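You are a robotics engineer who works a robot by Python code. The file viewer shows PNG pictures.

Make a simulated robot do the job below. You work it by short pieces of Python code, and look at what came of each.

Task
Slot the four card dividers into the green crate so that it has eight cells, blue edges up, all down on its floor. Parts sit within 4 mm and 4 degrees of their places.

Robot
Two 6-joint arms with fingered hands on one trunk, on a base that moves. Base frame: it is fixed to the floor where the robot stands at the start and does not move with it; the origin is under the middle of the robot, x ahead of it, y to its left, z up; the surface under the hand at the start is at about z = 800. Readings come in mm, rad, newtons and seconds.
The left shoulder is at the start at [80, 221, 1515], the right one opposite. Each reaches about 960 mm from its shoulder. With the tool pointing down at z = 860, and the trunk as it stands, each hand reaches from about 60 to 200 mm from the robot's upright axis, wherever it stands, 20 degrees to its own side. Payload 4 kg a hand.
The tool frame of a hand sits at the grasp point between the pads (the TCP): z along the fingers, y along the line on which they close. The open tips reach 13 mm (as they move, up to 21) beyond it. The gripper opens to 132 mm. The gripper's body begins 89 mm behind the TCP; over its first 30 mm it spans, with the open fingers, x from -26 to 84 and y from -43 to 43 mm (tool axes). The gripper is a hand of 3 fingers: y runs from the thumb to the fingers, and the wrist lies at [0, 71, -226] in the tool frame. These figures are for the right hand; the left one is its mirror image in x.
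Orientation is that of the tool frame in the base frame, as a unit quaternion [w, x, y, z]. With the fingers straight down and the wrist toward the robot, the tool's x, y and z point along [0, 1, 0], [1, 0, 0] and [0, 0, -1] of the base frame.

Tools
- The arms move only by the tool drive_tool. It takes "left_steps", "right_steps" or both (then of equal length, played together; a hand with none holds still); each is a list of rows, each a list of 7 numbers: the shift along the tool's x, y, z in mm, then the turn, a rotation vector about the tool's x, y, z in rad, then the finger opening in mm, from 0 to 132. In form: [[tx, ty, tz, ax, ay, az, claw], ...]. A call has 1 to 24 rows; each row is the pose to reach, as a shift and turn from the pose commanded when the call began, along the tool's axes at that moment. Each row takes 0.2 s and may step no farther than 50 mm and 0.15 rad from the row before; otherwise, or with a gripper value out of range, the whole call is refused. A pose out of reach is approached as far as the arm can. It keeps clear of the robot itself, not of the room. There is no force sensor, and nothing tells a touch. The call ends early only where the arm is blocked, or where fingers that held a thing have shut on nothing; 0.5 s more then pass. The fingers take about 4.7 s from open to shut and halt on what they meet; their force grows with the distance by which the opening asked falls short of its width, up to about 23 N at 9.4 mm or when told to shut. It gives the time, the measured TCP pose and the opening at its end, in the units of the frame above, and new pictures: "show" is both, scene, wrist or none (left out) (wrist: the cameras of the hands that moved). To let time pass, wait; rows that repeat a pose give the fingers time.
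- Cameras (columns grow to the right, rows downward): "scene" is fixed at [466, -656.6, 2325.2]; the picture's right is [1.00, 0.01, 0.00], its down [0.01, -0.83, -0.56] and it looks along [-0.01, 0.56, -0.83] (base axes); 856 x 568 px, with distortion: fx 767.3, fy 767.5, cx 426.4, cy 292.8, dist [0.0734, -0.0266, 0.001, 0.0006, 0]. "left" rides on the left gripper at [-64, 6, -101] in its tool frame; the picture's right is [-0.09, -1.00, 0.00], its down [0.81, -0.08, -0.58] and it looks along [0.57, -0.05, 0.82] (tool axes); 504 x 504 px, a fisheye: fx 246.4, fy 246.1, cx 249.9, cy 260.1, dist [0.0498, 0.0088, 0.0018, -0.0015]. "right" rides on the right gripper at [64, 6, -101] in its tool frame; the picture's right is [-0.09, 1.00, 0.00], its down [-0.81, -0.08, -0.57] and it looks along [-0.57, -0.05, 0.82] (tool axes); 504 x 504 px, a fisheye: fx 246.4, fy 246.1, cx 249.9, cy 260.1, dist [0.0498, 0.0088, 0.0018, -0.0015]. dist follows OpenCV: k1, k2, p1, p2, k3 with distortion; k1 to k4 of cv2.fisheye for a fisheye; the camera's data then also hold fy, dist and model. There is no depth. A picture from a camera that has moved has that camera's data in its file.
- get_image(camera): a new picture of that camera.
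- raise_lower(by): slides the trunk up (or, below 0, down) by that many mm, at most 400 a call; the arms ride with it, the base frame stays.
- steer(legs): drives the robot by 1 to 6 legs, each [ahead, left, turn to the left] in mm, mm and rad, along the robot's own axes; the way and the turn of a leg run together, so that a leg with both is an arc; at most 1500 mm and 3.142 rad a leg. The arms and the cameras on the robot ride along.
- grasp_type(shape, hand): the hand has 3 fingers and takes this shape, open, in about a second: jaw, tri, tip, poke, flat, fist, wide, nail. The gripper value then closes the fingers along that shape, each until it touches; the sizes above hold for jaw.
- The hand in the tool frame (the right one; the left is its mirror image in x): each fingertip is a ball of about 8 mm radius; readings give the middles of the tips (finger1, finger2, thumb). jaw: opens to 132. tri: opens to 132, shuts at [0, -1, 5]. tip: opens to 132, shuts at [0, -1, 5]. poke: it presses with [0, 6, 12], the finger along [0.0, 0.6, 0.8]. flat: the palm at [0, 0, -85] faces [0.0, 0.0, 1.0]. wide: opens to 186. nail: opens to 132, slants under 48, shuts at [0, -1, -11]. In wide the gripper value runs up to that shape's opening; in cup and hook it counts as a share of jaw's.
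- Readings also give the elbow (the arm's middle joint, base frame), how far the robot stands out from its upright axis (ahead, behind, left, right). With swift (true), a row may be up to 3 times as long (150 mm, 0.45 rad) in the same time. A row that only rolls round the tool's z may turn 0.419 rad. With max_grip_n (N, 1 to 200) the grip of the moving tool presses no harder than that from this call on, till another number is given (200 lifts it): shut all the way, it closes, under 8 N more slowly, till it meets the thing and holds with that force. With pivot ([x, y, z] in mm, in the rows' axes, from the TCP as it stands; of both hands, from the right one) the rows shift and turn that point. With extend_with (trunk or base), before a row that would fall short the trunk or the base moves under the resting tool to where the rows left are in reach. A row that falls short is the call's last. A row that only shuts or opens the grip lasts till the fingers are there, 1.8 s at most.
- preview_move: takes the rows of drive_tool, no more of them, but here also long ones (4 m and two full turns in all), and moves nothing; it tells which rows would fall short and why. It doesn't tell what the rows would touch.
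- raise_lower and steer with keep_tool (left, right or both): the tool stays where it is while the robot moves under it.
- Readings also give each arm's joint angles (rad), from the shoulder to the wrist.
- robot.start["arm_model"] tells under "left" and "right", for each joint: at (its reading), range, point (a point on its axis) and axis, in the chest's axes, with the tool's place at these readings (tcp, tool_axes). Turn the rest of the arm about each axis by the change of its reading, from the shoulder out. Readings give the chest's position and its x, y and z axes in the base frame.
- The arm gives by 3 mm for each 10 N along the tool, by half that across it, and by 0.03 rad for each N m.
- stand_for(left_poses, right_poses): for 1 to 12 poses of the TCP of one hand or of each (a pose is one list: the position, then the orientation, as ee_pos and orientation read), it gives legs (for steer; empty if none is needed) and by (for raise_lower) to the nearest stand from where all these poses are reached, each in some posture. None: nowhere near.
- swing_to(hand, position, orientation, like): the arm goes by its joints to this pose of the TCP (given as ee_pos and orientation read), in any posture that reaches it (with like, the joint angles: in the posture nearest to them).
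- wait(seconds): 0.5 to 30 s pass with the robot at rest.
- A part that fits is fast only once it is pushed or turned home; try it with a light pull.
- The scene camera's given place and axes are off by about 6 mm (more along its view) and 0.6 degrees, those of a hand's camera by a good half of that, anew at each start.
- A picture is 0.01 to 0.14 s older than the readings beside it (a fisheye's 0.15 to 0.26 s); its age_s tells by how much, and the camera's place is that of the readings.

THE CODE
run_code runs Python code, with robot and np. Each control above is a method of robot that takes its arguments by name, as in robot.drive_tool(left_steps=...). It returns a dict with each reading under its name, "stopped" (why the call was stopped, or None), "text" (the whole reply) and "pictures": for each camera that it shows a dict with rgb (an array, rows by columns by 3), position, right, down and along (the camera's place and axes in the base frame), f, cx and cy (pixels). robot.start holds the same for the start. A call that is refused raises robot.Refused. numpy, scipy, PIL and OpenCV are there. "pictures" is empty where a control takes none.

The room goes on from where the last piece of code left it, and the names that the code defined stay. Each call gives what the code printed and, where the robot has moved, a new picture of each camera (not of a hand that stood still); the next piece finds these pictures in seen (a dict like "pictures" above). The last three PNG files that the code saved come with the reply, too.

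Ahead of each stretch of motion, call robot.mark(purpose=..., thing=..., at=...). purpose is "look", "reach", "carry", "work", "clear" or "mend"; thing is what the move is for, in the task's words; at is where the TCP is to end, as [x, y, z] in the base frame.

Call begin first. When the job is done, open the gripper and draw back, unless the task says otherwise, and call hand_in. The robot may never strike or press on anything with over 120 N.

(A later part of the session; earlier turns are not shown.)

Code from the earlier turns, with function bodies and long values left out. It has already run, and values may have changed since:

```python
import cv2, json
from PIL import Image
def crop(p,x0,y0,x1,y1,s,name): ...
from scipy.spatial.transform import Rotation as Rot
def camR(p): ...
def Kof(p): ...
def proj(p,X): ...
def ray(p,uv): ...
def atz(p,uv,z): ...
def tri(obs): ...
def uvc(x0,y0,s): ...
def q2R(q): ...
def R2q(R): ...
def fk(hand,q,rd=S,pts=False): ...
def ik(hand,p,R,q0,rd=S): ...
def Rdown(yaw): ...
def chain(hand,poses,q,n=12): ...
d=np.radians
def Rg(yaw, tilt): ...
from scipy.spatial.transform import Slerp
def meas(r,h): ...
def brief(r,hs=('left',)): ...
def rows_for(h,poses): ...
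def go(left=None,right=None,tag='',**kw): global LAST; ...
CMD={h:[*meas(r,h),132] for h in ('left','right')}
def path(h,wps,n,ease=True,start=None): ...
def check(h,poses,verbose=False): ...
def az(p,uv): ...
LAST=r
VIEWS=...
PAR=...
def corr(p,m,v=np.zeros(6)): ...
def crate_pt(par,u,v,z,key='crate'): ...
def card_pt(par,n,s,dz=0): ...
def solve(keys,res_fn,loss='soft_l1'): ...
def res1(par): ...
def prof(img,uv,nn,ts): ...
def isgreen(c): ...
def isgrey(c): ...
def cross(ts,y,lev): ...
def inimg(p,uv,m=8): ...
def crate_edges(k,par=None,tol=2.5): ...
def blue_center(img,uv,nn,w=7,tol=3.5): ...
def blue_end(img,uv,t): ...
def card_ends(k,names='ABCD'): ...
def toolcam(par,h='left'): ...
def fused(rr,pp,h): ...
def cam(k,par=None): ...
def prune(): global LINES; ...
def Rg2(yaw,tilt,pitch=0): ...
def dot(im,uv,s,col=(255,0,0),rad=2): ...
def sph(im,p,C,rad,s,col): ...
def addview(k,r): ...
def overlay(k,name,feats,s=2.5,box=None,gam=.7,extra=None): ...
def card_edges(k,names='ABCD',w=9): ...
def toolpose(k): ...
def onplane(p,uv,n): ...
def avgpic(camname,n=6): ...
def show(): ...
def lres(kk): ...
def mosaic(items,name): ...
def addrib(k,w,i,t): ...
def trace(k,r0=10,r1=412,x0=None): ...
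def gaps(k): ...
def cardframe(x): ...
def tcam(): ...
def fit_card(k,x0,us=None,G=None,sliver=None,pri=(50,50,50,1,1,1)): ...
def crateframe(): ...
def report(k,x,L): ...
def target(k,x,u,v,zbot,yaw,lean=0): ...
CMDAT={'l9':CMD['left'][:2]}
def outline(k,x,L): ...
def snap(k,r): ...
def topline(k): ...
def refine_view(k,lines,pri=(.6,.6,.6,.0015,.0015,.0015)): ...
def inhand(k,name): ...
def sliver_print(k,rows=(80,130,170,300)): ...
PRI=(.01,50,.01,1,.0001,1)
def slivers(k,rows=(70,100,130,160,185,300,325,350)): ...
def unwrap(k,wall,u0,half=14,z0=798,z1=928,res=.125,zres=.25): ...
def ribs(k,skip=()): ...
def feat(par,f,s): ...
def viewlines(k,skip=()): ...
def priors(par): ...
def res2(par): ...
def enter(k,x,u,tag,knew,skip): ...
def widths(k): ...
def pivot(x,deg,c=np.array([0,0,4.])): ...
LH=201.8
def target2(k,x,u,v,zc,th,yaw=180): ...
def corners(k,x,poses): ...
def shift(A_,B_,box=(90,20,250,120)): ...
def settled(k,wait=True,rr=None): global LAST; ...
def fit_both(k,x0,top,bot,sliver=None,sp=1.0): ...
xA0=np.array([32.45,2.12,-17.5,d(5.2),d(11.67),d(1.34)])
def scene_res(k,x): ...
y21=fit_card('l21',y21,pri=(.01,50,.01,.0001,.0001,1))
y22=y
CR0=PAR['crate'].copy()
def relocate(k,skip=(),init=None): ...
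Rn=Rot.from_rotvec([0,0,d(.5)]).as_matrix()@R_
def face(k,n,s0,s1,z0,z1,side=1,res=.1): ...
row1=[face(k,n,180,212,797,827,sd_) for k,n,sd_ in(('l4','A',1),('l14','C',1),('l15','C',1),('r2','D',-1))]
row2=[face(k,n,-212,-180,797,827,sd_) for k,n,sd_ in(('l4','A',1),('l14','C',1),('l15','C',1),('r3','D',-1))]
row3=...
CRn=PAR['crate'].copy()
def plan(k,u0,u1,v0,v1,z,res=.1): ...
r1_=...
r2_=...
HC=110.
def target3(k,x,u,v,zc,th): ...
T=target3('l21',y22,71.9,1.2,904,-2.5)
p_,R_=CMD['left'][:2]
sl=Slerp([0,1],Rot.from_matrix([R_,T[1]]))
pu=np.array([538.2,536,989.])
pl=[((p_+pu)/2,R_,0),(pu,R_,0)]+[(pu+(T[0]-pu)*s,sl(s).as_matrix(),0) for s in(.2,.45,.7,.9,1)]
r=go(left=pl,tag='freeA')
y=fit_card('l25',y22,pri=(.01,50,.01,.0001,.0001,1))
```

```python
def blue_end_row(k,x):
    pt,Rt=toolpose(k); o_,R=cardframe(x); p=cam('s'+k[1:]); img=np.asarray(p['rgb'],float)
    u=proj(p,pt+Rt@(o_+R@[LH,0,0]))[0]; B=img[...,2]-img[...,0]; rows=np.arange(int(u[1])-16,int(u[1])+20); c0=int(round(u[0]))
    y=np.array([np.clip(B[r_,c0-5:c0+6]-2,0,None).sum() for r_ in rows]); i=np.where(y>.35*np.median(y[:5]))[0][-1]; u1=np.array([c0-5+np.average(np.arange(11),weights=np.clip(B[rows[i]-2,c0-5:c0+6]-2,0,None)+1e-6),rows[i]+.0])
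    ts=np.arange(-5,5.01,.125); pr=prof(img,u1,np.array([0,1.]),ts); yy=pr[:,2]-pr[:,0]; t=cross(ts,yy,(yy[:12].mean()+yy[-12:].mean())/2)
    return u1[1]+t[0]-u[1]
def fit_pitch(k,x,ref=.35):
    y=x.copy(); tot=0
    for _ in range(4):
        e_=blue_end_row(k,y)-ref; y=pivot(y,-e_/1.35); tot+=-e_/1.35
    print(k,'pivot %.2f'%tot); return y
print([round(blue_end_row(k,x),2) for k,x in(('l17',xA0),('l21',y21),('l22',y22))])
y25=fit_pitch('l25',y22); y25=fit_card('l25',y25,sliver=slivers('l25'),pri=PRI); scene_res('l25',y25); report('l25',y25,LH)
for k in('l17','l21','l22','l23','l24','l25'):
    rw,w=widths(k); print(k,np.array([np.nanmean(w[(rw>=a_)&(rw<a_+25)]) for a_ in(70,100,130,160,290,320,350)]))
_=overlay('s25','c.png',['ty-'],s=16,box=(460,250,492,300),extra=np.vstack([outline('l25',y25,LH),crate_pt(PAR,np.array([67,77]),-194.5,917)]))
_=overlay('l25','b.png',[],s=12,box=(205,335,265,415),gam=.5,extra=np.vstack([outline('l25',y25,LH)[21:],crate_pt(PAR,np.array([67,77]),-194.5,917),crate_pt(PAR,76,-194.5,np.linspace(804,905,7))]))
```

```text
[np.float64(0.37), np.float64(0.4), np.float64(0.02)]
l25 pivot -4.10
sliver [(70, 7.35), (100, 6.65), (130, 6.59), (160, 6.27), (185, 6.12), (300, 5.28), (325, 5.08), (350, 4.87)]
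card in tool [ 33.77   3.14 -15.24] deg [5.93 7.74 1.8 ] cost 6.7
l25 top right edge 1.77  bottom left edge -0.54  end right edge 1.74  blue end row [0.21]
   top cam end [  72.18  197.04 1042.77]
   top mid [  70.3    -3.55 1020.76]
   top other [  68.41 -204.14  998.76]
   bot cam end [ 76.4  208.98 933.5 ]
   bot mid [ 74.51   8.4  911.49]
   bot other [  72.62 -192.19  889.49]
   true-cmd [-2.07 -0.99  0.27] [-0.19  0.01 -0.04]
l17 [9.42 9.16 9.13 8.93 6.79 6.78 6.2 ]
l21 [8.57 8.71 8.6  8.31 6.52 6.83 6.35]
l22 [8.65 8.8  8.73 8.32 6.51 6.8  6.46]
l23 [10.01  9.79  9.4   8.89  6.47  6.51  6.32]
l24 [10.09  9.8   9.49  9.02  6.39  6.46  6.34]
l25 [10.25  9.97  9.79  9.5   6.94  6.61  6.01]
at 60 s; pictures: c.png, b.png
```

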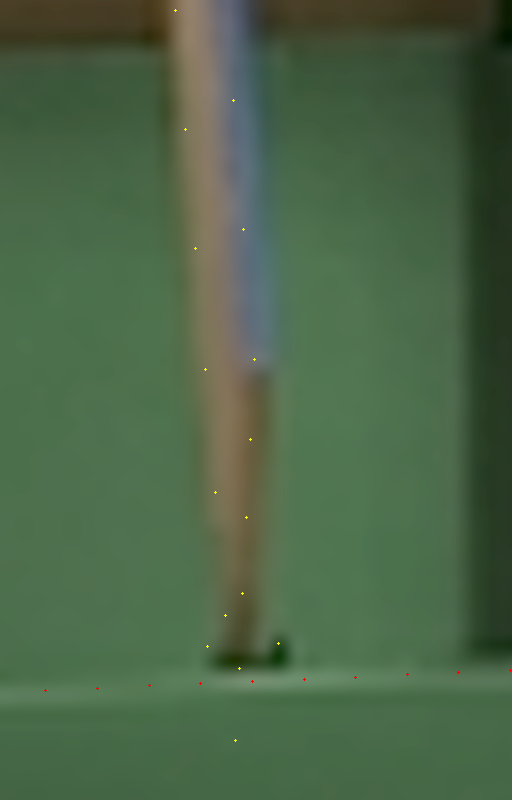

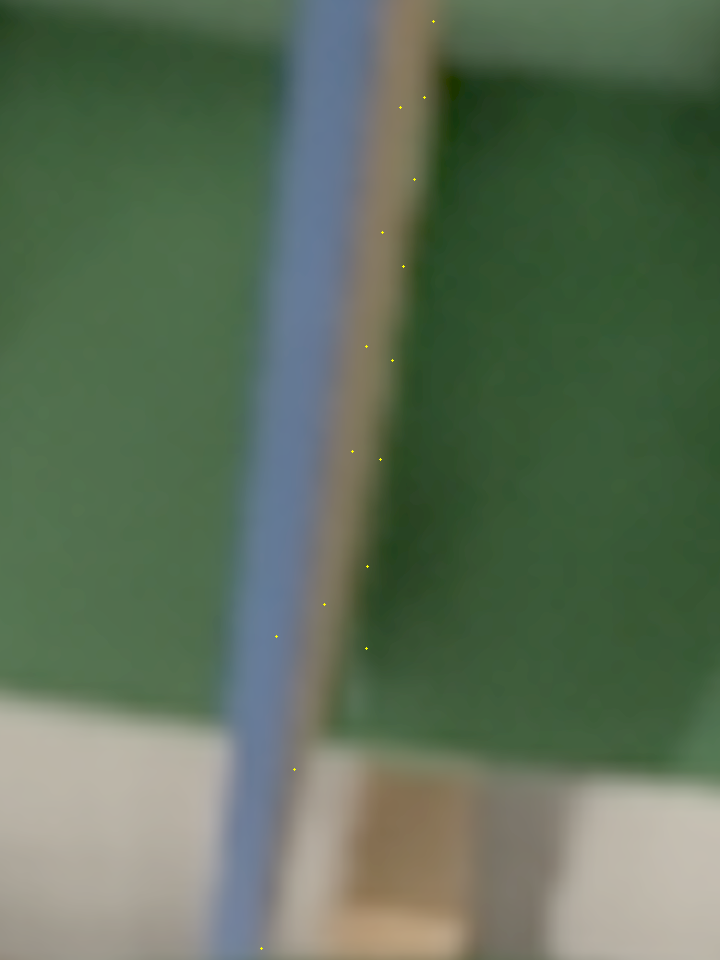

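```python
T=target3('l25',y25,71.9,0.6,905,-2.5); p_,R_=CMD['left'][:2]; sl=Slerp([0,1],Rot.from_matrix([R_,T[1]]))
pl=[(p_+(T[0]-p_)*s+[0,0,dz],sl(s).as_matrix(),0) for s,dz in((0,6),(.05,12),(.25,11),(.55,7),(.8,3.5),(.95,1),(1,0))]; corners('l25',y25,pl)
r=go(left=pl,tag='nearA'); settled('l26'); relocate('l26',(1,))
y26=fit_pitch('l26',y25); y26=fit_card('l26',y26,sliver=slivers('l26') or None,pri=PRI); scene_res('l26',y26); report('l26',y26,LH)
_=overlay('l26','a.png',['tx+','tx-','ty+','ty-','S'])
_=overlay('s26','c.png',['ty-'],s=16,box=(460,250,492,300),extra=np.vstack([outline('l26',y26,LH),crate_pt(PAR,np.array([67,77]),-194.5,917)]))
```

```text
[ 538.16  541.56 1019.77] [ 76.4  208.98 939.5 ] [  72.62 -192.19  895.49]
[ 538.21  541.53 1025.79] [ 76.18 208.69 944.94] [  72.57 -192.63  902.25]
[ 538.39  541.43 1024.9 ] [ 75.31 207.51 941.73] [  72.38 -194.34  904.32]
[ 538.66  541.29 1021.06] [ 73.97 205.68 934.45] [  72.14 -196.83  904.96]
[ 538.89  541.16 1017.69] [ 72.83 204.1  928.25] [  71.99 -198.85  905.37]
[ 539.02  541.09 1015.27] [ 72.13 203.13 924.15] [  71.92 -200.03  905.23]
[ 539.07  541.06 1014.29] [ 71.9  202.8  922.62] [  71.9  -200.41  905.02]
t 62.0 stopped None chest [4.3, 0.9, 1583.5]
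left [ 537.2  538.9 1016.3] err [-1.87 -2.16  2.01] rot err deg [ 0.21 -0.13  0.17] open 0.0 q [0.581, 0.302, 0.0, 1.4, 0.145, -1.093, 2.571]
crate moved [-0.3   7.81] 0.6021030996004738 view [-0.18 -0.13  1.88] [-2.57  0.16 -0.53] cost 9.6
   l26 ty+ 12 -0.09; l26 ty- 13 0.09; l26 gy+-1 4 0.01; l26 gy+0 4 -0.15; l26 gy-0 4 -0.16; l26 S 17 -0.26; s26 tx- 6 0.09; s26 by- 23 -0.08; s26 gy+-1 4 0.03; s26 gy+0 4 0.13
l26 pivot -0.23
sliver [(70, 6.52), (100, 6.41), (130, 6.29), (160, 6.04), (185, 5.9), (300, 5.23), (325, 5.27), (350, 4.64)]
card in tool [ 33.85   3.21 -15.11] deg [5.87 7.51 1.94] cost 8.4
l26 top right edge 1.61  bottom left edge -0.35  end right edge 1.34  blue end row [0.12]
   top cam end [  71.06  197.1  1033.2 ]
   top mid [  71.64   -4.43 1022.86]
   top other [  72.22 -205.97 1012.53]
   bot cam end [ 71.14 202.73 923.34]
   bot mid [ 71.72   1.2  913.01]
   bot other [  72.3  -200.34  902.68]
   true-cmd [-2.3  -1.81 -0.3 ] [ 0.04 -0.1   0.24]
at 62 s; pictures: scene, left, a.png, c.png
```

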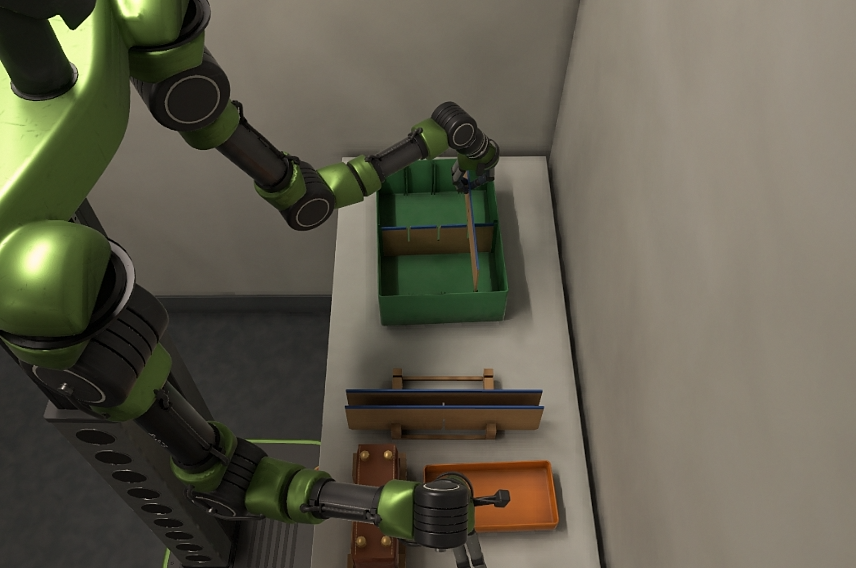

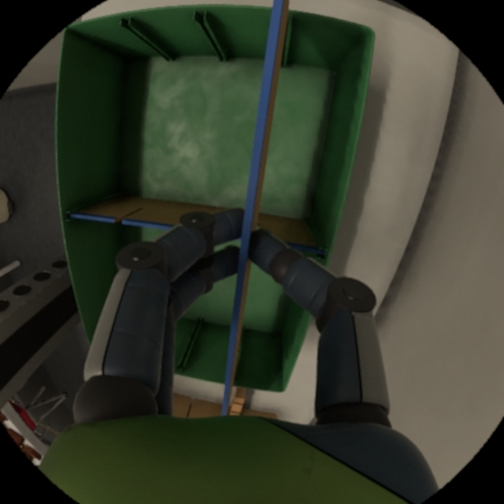

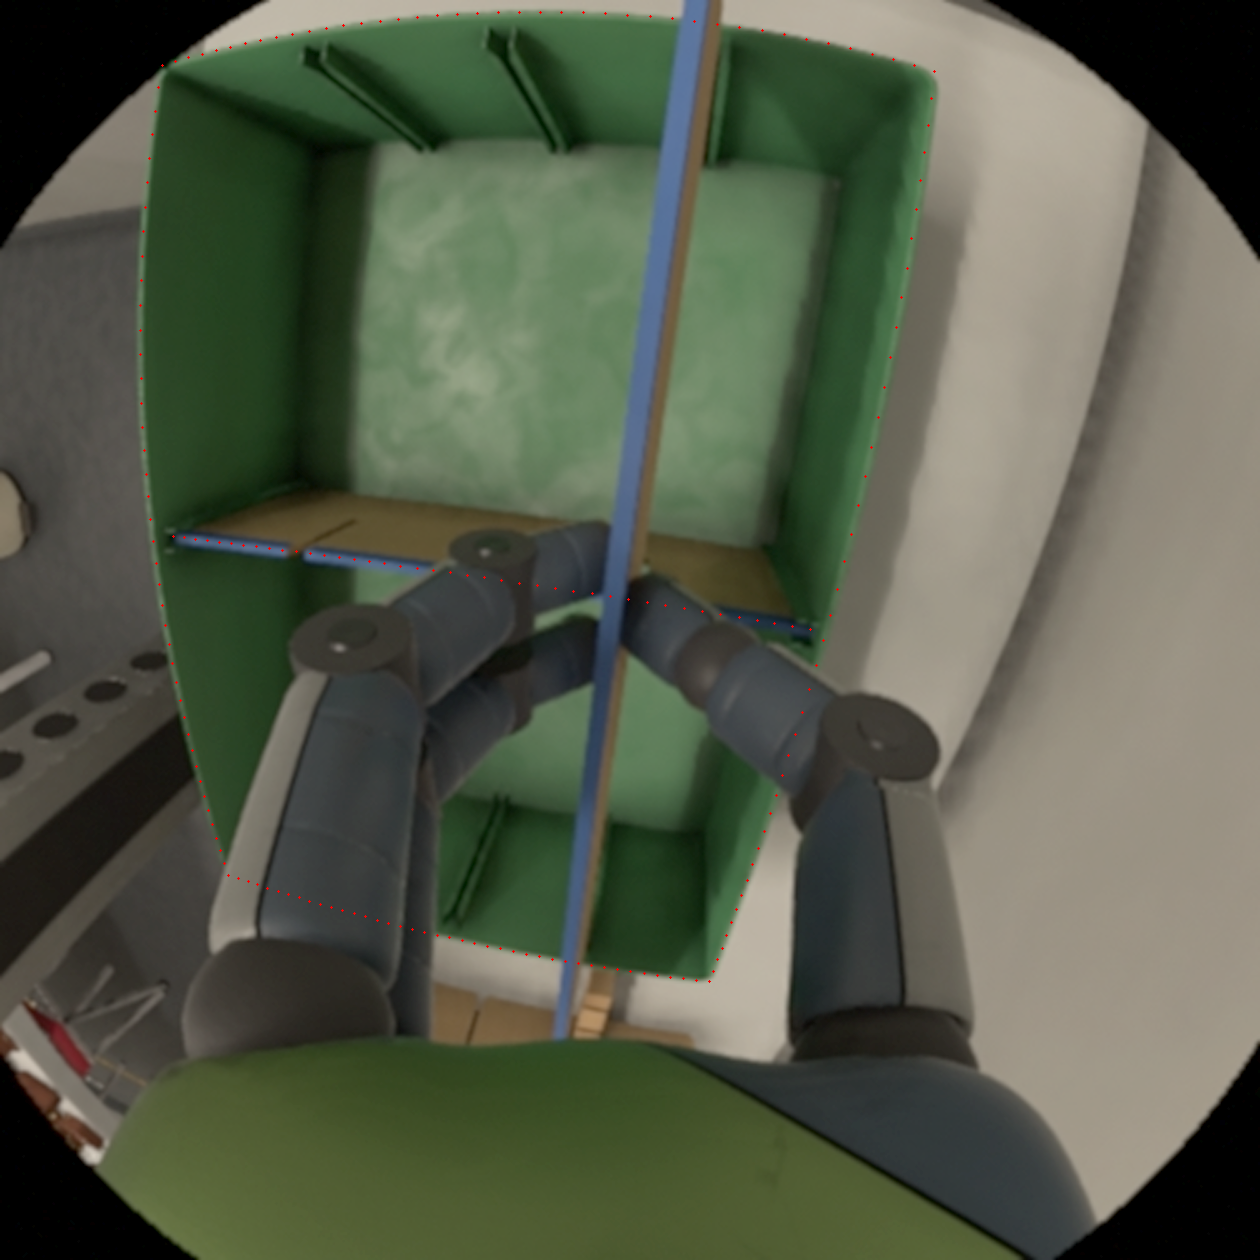

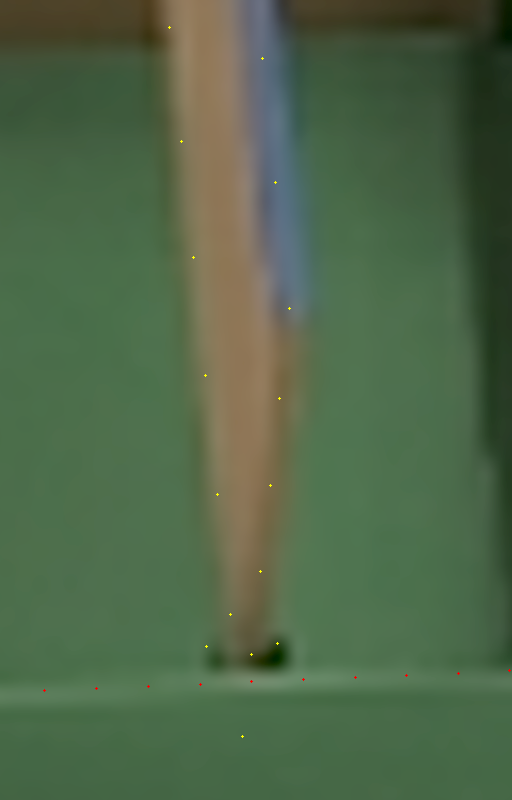

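```python
yf=pivot(y26,.12)
robot.mark(purpose='carry',thing='first long card divider',at=[538,543,903])
pl=[target3('l26',yf,72,v,z,th) for v,z,th in((-0.8,903.2,-2.7),(-1.5,903.2,-2.2),(-1.5,903.2,-1.5),(-1.5,903.2,-.8),(-1.5,903.2,-.25),(-1.5,903.2,0))]; corners('l26',yf,pl)
r=go(left=pl,tag='levelA'); settled('l27'); relocate('l27',(1,))
y27=fit_pitch('l27',yf); y27=fit_card('l27',y27,sliver=slivers('l27') or None,pri=PRI); report('l27',yf,LH); report('l27',y27,LH)
_=overlay('l27','a.png',['tx+','tx-','ty+','ty-','S'])
```

```text
[ 539.58  540.21 1013.89] [ 72.   201.48 922.23] [  72.   -201.67  903.22]
[ 539.58  540.3  1011.85] [ 72.   200.76 918.71] [  72.   -202.54  903.21]
[ 539.5   541.36 1008.98] [ 72.   200.68 913.77] [  72.   -202.78  903.21]
[ 539.42  542.38 1006.1 ] [ 72.   200.54 908.84] [  72.   -203.02  903.2 ]
[ 539.37  543.16 1003.83] [ 72.   200.38 904.96] [  72.   -203.21  903.2 ]
[ 539.34  543.51 1002.79] [ 72.  200.3 903.2] [  72.  -203.3  903.2]
t 64.2 stopped None chest [4.4, 0.9, 1583.5]
left [ 536.4  542.5 1003.8] err [-2.94 -1.01  1.01] rot err deg [-0.01 -0.03  0.1 ] open 0.0 q [0.607, 0.325, 0.0, 1.339, 0.206, -1.087, 2.539]
crate moved [-0.45  7.6 ] 0.5464795775571171 view [ 0.02 -0.17  0.22] [-0.25  0.72 -0.6 ] cost 4.0
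   l27 ty- 12 0.02; l27 gy+-1 4 -0.03; l27 gy+0 4 -0.04; l27 gy-0 4 -0.09; l27 S 17 -0.11; s27 tx- 7 0.15; s27 by- 23 0.00; s27 gy+-1 4 0.03; s27 gy+0 4 0.15
l27 pivot -0.44
sliver [(70, 6.81), (100, 6.77), (130, 6.53), (160, 6.35), (185, 6.13), (300, 5.35), (325, 5.48), (350, 4.83)]
card in tool [ 33.95   3.09 -14.92] deg [5.88 7.19 1.72] cost 7.3
   top cam end [  72.31  201.31 1014.53]
   top mid [  71.92   -0.49 1014.52]
   top other [  71.52 -202.29 1014.52]
   bot cam end [ 72.32 201.31 904.53]
   bot mid [ 71.92  -0.49 904.52]
   bot other [  71.52 -202.29  904.52]
   true-cmd [-2.5  -1.08  1.03] [ 0.04 -0.1   0.08]
   top cam end [  71.78  201.2  1015.86]
   top mid [  72.01   -0.6  1014.24]
   top other [  72.25 -202.39 1012.62]
   bot cam end [ 71.79 202.08 905.86]
   bot mid [ 72.02   0.29 904.24]
   bot other [  72.25 -201.5   902.62]
   true-cmd [-2.5  -1.08  1.03] [ 0.04 -0.1   0.08]
at 65 s; pictures: scene, left, a.png
```

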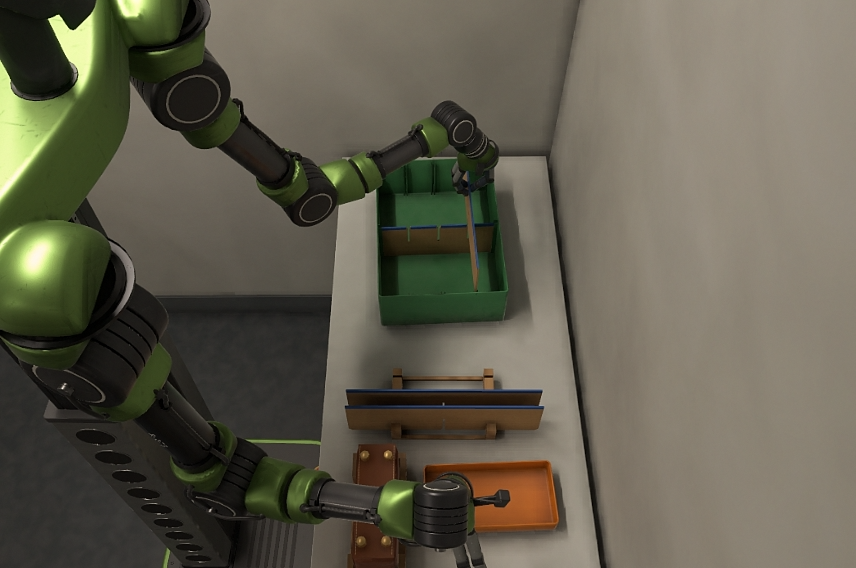

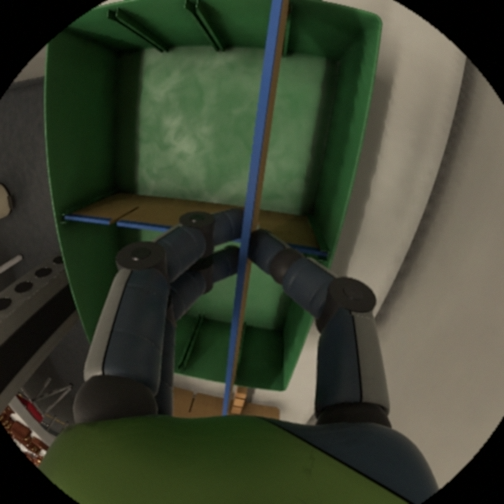

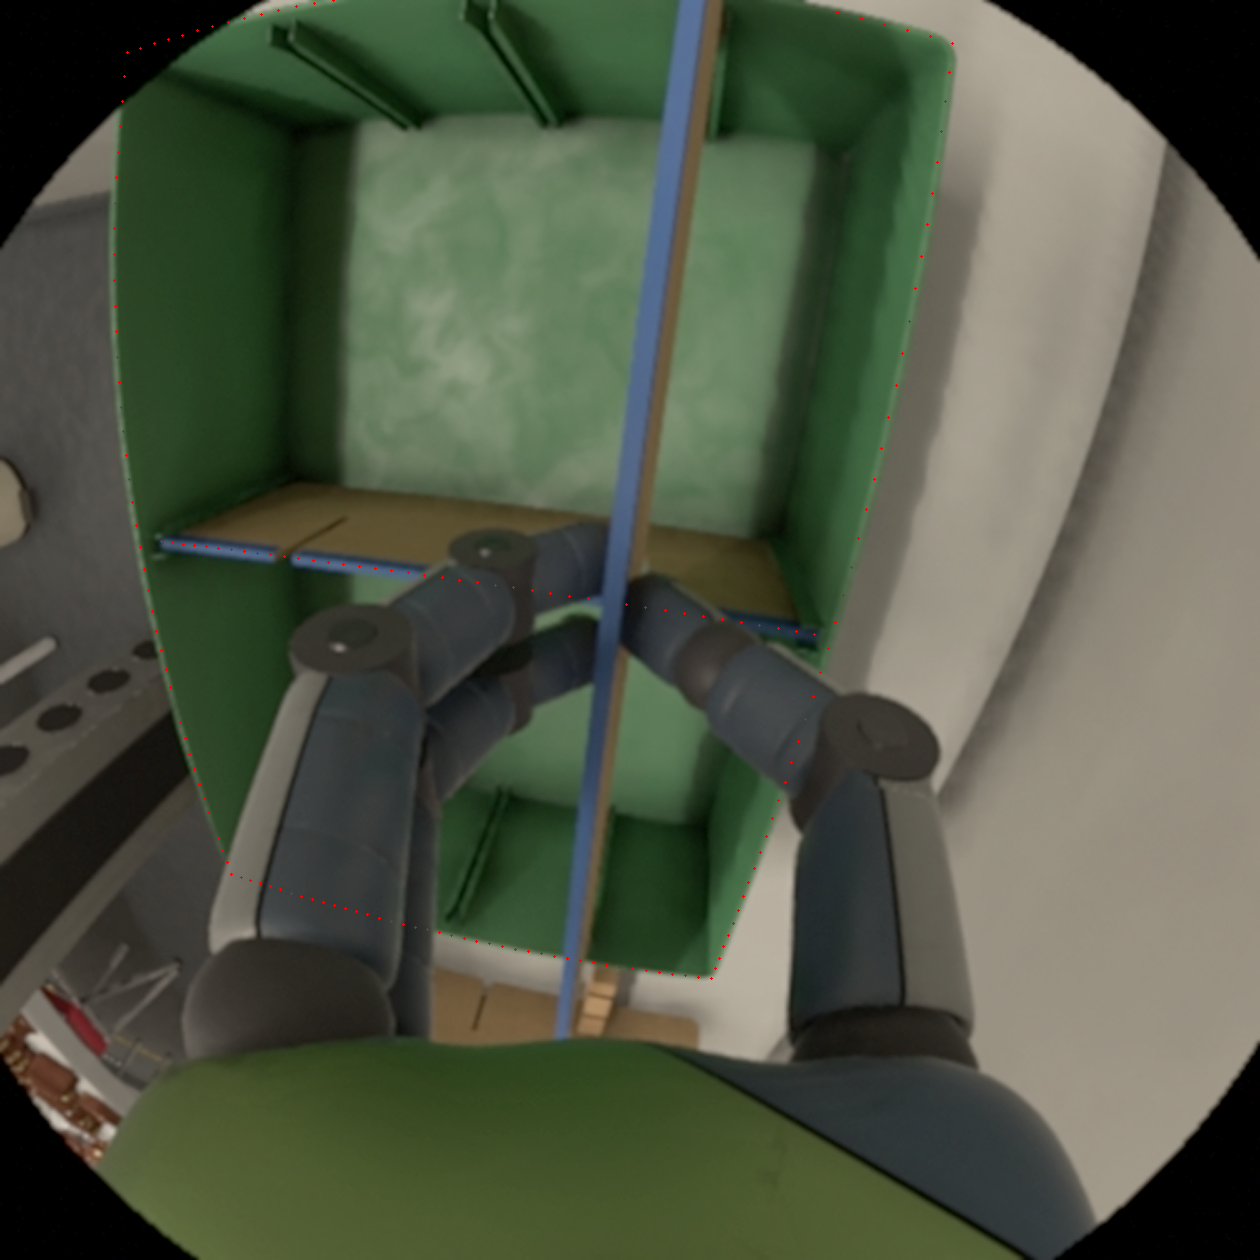

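```python
NV=[100]
def quick(r,x,skip):
    NV[0]+=1; k='l%d'%NV[0]; addview(k,r); CMDAT[k]=CMD['left'][:2]; s='s'+k[1:]; VIEWS[s]=('scene',dict(r['pictures']['scene'])); VIEWS[s][1]['rgb']=avgpic('scene',3); PAR['v'+s]=np.zeros(6)
    VIEWS[k][1]['rgb']=np.asarray(VIEWS[k][1]['rgb'],float)
    y=fit_pitch(k,x); pv_=np.degrees(y[4]-x[4]); ez=r['left_ee_pos'][2]-CMD['left'][0][2]
    pt,Rt=toolpose(k); o_,R=cardframe(x); oc,Rcr=crateframe(); print('   free bottom mid',Rcr.T@(pt+Rt@(o_+R@[0,0,HC])-oc),'top mid',Rcr.T@(pt+Rt@o_-oc))
    return k,pv_,ez
def slide(k,x,u,v,zs,skip):
    for seg in zs:
        r=go(left=[target3(k,x,u,v,z,0) for z in seg],tag='slide'); kk,pv_,ez=quick(r,x,skip)
        if abs(pv_)>1.0 or ez>3.6: print('HALT'); return kk,False
    return kk,True
kk,ok=slide('l27',yf,72,0.85,[(904.3,902,897,891,887),(881,872,863,857)],(1,))
_=overlay('s'+kk[1:],'b.png',['tx+','tx-','ty+','ty-','by-'],s=7,box=(365,150,520,335),extra=outline(kk,yf,LH))
```

```text
t 66.4 stopped None chest [4.3, 0.8, 1583.5]
left [537.7 544.3 986.2] err [-1.55 -0.55  0.93] rot err deg [-0.01 -0.03 -0.01] open 0.0 q [0.609, 0.33, 0.0, 1.279, 0.213, -1.033, 2.525]
l101 pivot -0.58
   free bottom mid [ 72.47   1.5  886.96] top mid [ 72.56   1.59 996.96]
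t 67.7 stopped None chest [4.4, 0.9, 1583.5]
left [538.  543.5 955.8] err [-1.25 -1.35  0.53] rot err deg [-0.02 -0.03 -0.09] open 0.0 q [0.611, 0.342, 0.0, 1.175, 0.227, -0.946, 2.499]
l102 pivot 0.38
   free bottom mid [ 72.6    1.4  856.73] top mid [ 72.66   1.46 966.73]
at 68 s; pictures: scene, left, b.png
```

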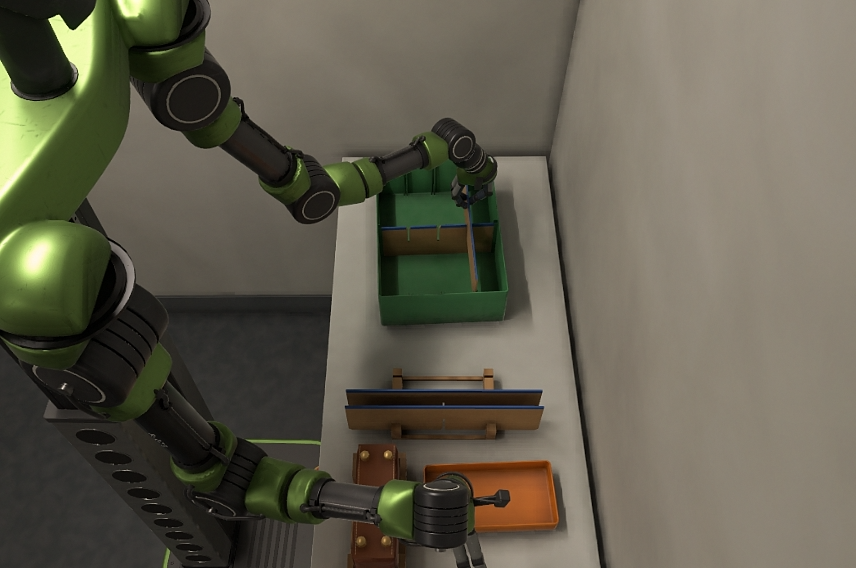

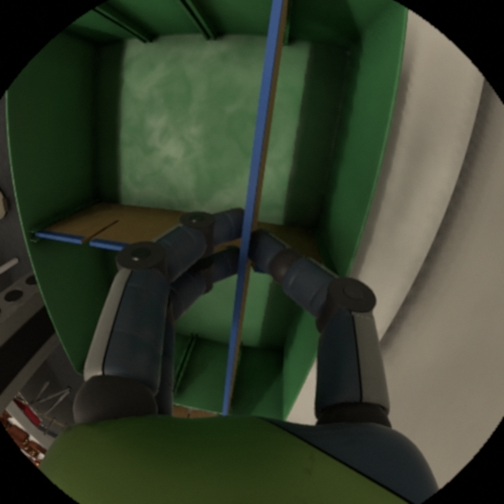

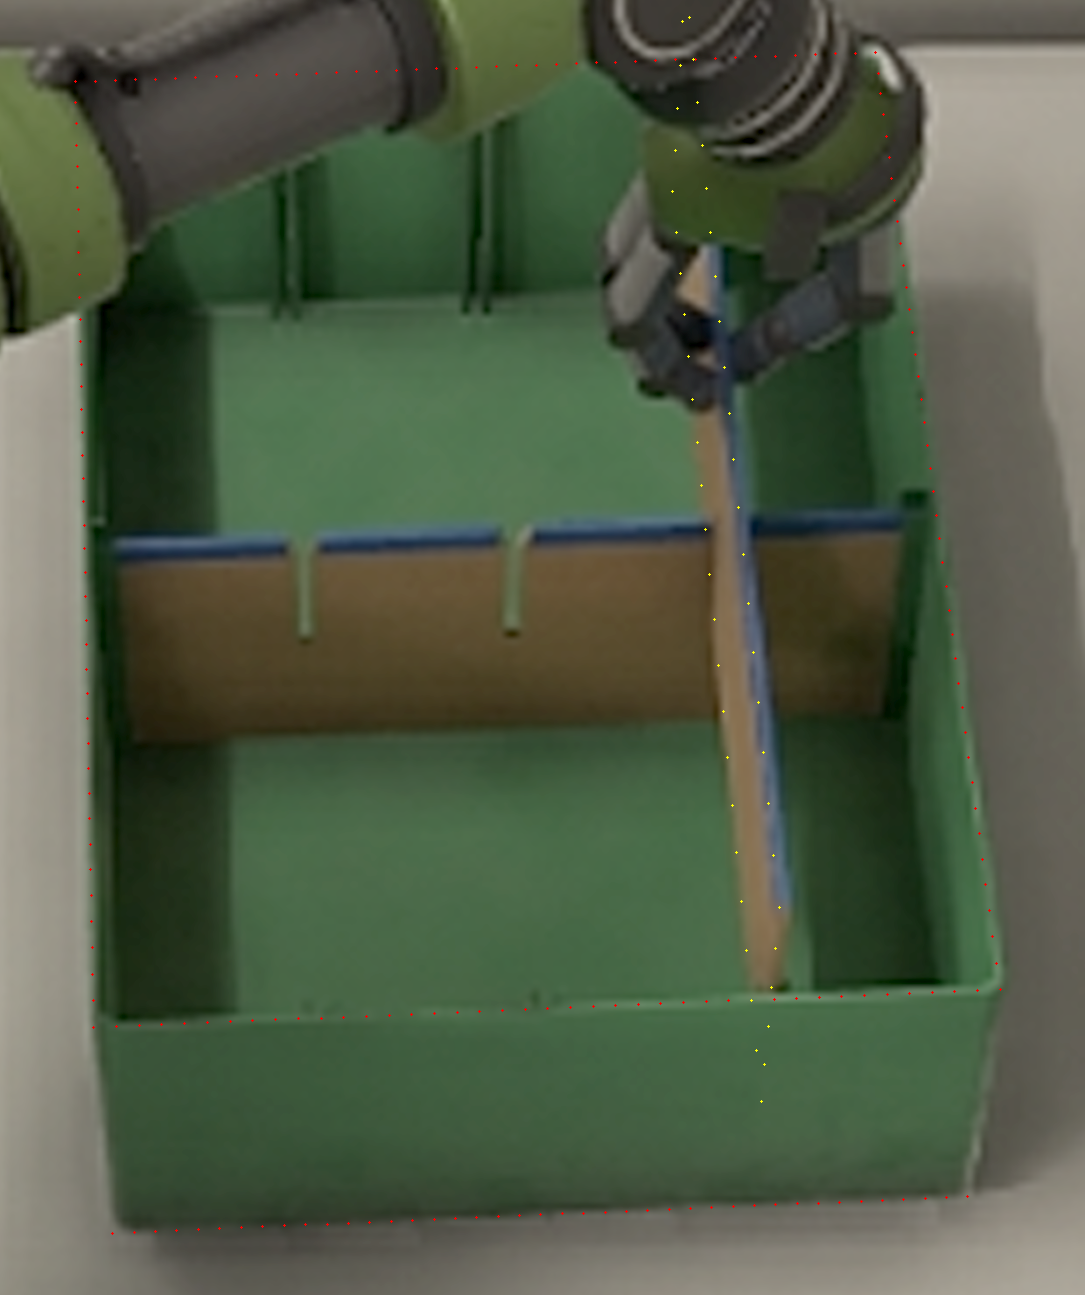

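```python
kk,ok=slide('l27',yf,71.7,0.4,[(854,848,841,834,830)],(1,))
if ok:
    r=go(left=[target3('l27',yf,71.7,0.4,z,0) for z in(825,817,810,805,802.5)],tag='floorA'); settled('l28'); print(LAST['left_fingertips']); report('l28',yf,LH); kk='l28'
_=overlay(kk,'a.png',['tx+','tx-','ty+','ty-','S'])
_=overlay('s'+kk[1:],'b.png',['tx+','tx-','ty+','ty-','by-'],s=7,box=(365,150,520,335),extra=outline(kk,yf,LH))
```

```text
t 69.4 stopped None chest [4.3, 0.9, 1583.5]
left [538.2 542.8 929.1] err [-0.79 -1.58  0.83] rot err deg [-0.02 -0.03 -0.09] open 0.0 q [0.609, 0.36, 0.0, 1.068, 0.243, -0.857, 2.475]
l103 pivot 0.53
   free bottom mid [ 72.91  -0.   829.67] top mid [ 72.86   0.07 939.67]
t 71.0 stopped None chest [4.4, 1.0, 1583.5]
left [537.1 543.  902. ] err [-1.89 -1.38  1.23] rot err deg [-0.02 -0.03 -0.09] open 0.0 q [0.609, 0.391, 0.0, 0.935, 0.265, -0.759, 2.442]
[[-12.1, 7.1, 4.6], [12.1, 6.9, 4.7], [-0.4, -7.4, 2.7]]
   top cam end [ 73.18 202.57 912.22]
   top mid [ 72.81   0.77 912.27]
   top other [  72.44 -201.02  912.32]
   bot cam end [ 73.13 202.55 802.22]
   bot mid [ 72.76   0.75 802.27]
   bot other [  72.39 -201.05  802.32]
   true-cmd [-1.36 -0.63  0.79] [ 0.02 -0.07 -0.03]
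at 71 s; pictures: scene, left, a.png, b.png
```

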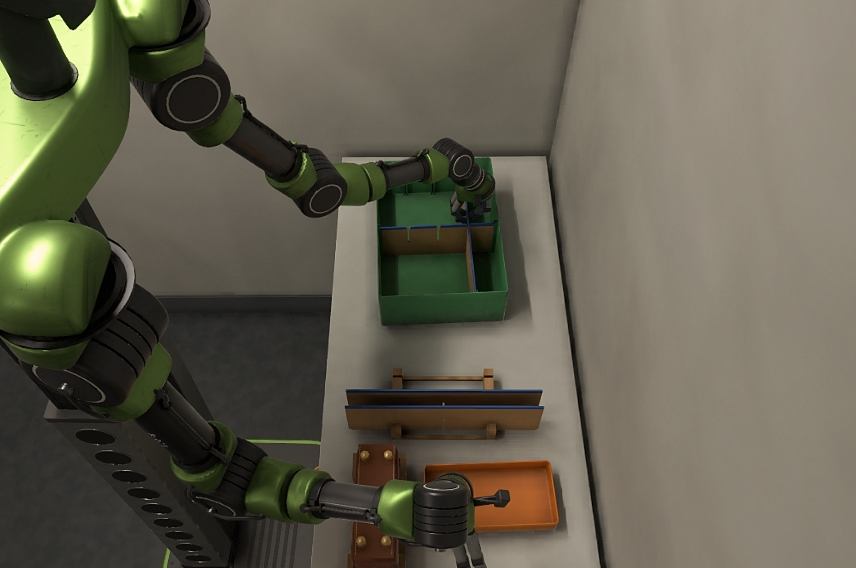

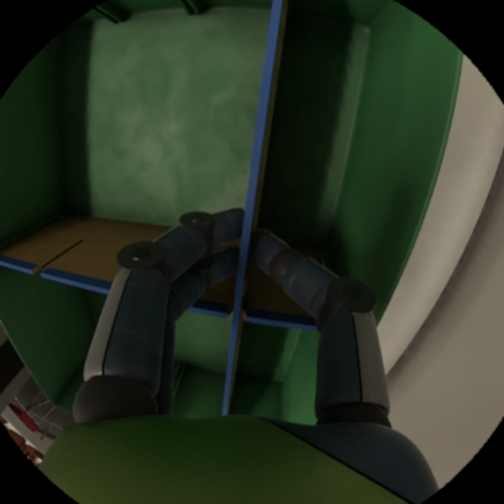

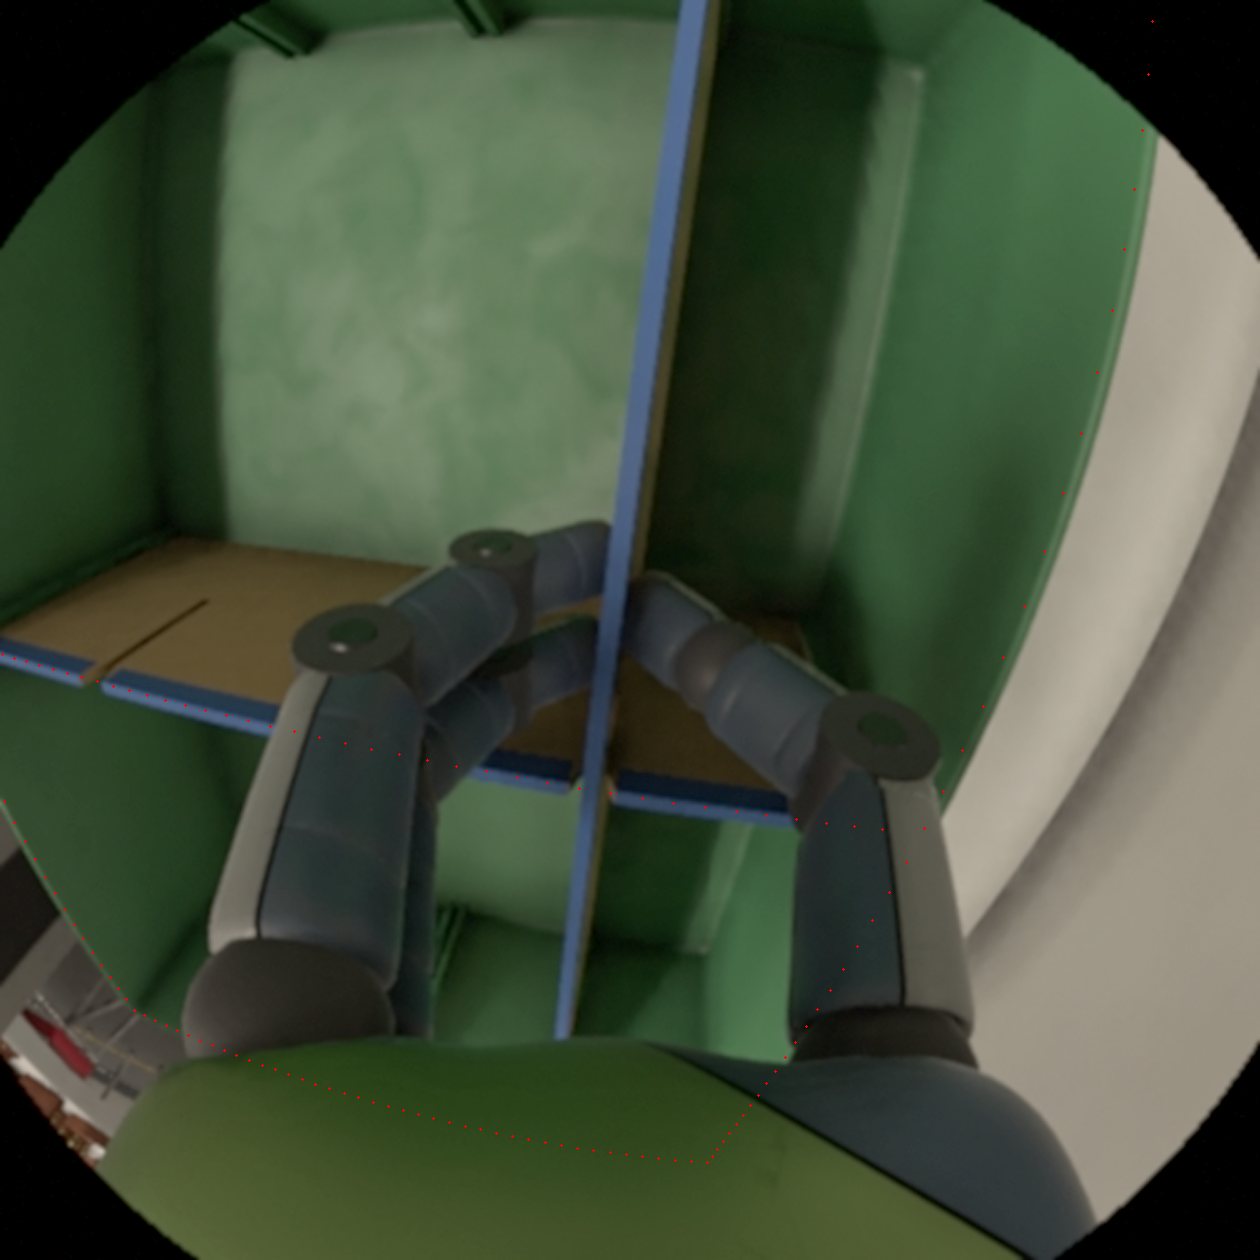

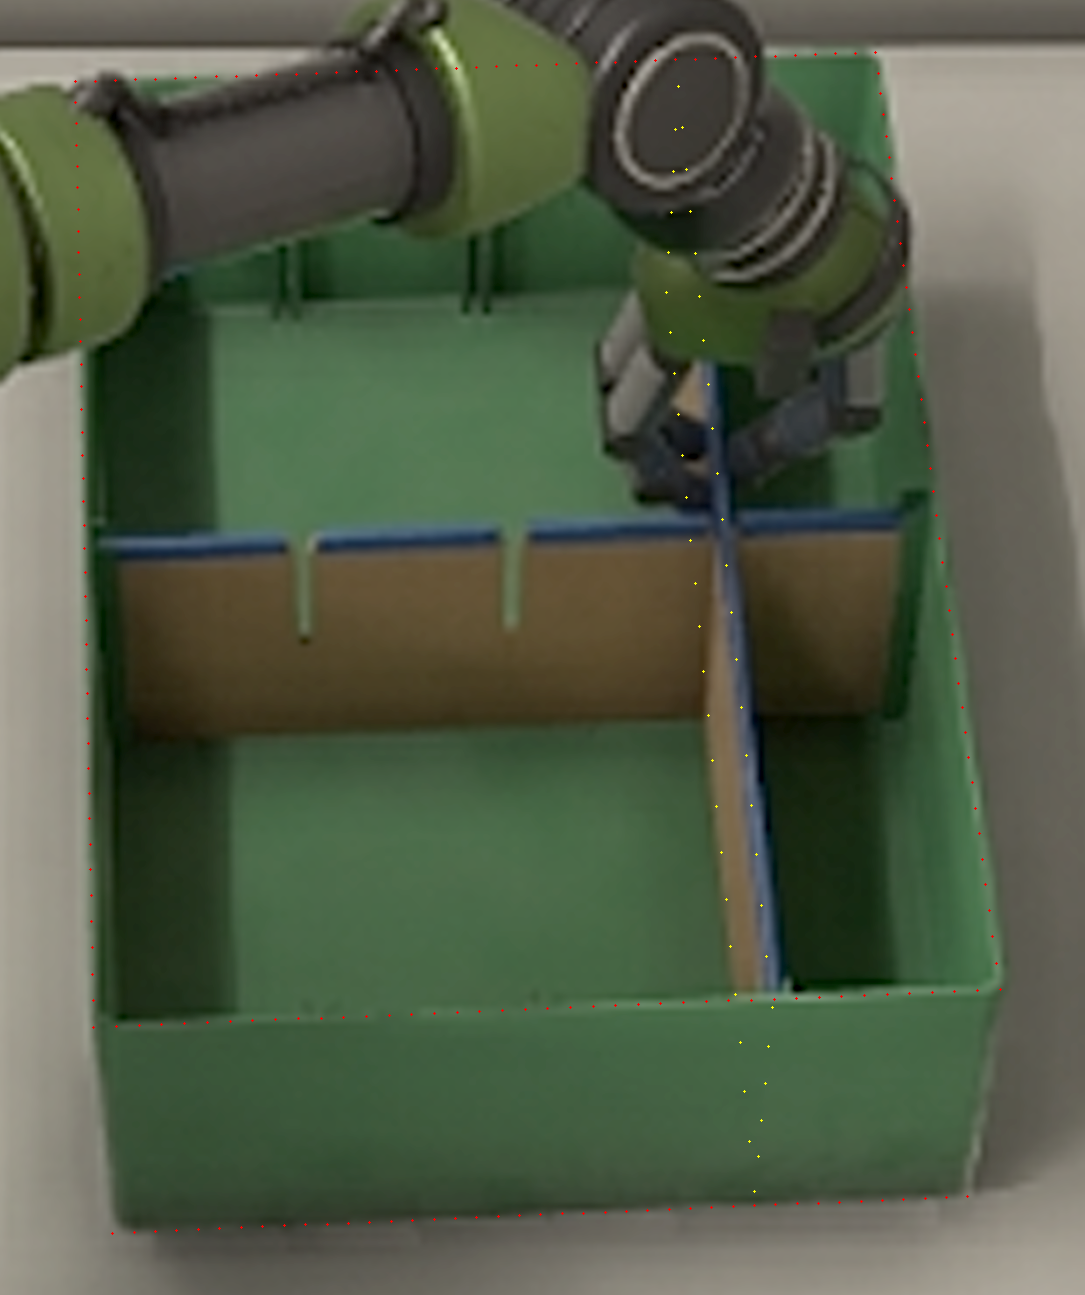

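```python
p_,R_=CMD['left'][:2]
robot.mark(purpose='clear',thing='first long card divider',at=[float(x) for x in p_+[0,0,35]])
r=go(left=[(p_,R_,15)],tag='relA')
robot.mark(purpose='reach',thing='second long card divider',at=[520,62,910])
RC=Rg2(91.9,12,2)
pl=path('left',[(p_+[0,0,32],R_,15),(p_+[-2,-40,72],Slerp([0,1],Rot.from_matrix([R_,RC]))(.1).as_matrix(),15),([522,115,978],RC,15),([521,63,942],RC,15)],21); check('left',pl)
print([np.round(p[0]).tolist() for p in pl])
pv=robot.preview_move(left_steps=rows_for('left',pl))['text']; print(pv)
if pv.startswith('every row'):
    r=go(left=pl,tag='preC'); settled('l29')
    refine_view('l29',card_edges('l29','CD',10)); co=topline('l29'); print(toolpose('l29')[0])
    _=overlay('l29','a.png',['C','D','ty-','by-'])
    _=overlay('s29','b.png',['tx+','tx-','ty+','ty-','C','D'],s=4,box=(330,150,560,445))
```

```text
t 72.6 stopped None chest [4.4, 0.9, 1583.5]
left [537.2 543.  902. ] err [-1.79 -1.38  1.23] rot err deg [-0.02 -0.03 -0.09] open 15.8 q [0.609, 0.391, 0.0, 0.935, 0.267, -0.759, 2.44]
left min [-0.24  0.01  0.    0.97  0.25 -1.38  1.62] max [ 0.61  0.4   0.    1.65  0.64 -0.8   2.46] step 37.4 0.099
[[539.0, 544.0, 917.0], [539.0, 543.0, 941.0], [538.0, 517.0, 968.0], [536.0, 491.0, 973.0], [535.0, 466.0, 974.0], [534.0, 441.0, 975.0], [533.0, 416.0, 975.0], [532.0, 390.0, 976.0], [531.0, 364.0, 976.0], [530.0, 338.0, 977.0], [529.0, 311.0, 977.0], [527.0, 285.0, 977.0], [526.0, 258.0, 978.0], [525.0, 231.0, 978.0], [525.0, 204.0, 978.0], [524.0, 177.0, 978.0], [523.0, 150.0, 978.0], [522.0, 124.0, 978.0], [522.0, 97.0, 971.0], [521.0, 75.0, 952.0], [521.0, 63.0, 942.0]]
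every row is in reach
left fingertips at the last pose, as now bent (base frame): [[532.0, 77.0, 941.0], [508.0, 77.0, 936.0], [521.0, 46.0, 938.0]]
t 77.6 stopped None chest [3.1, 0.4, 1584.7]
left [518.   61.4 942.1] err [-3.  -1.6  0.1] rot err deg [ 0.11  0.02 -0.02] open 13.6 q [-0.253, 0.054, 0.0, 1.494, 0.614, -1.213, 1.662]
l29 view corr [ 0.99 -0.12  0.57] [ 0.02  1.24 -1.32] cost 3.6
   C 22 0.18 0.13; D 23 -0.12 0.12
top line y at 519: 61.68 yaw 1.13 sd 0.05
[519.    59.89 941.83]
at 78 s; pictures: scene, left, a.png, b.png
```

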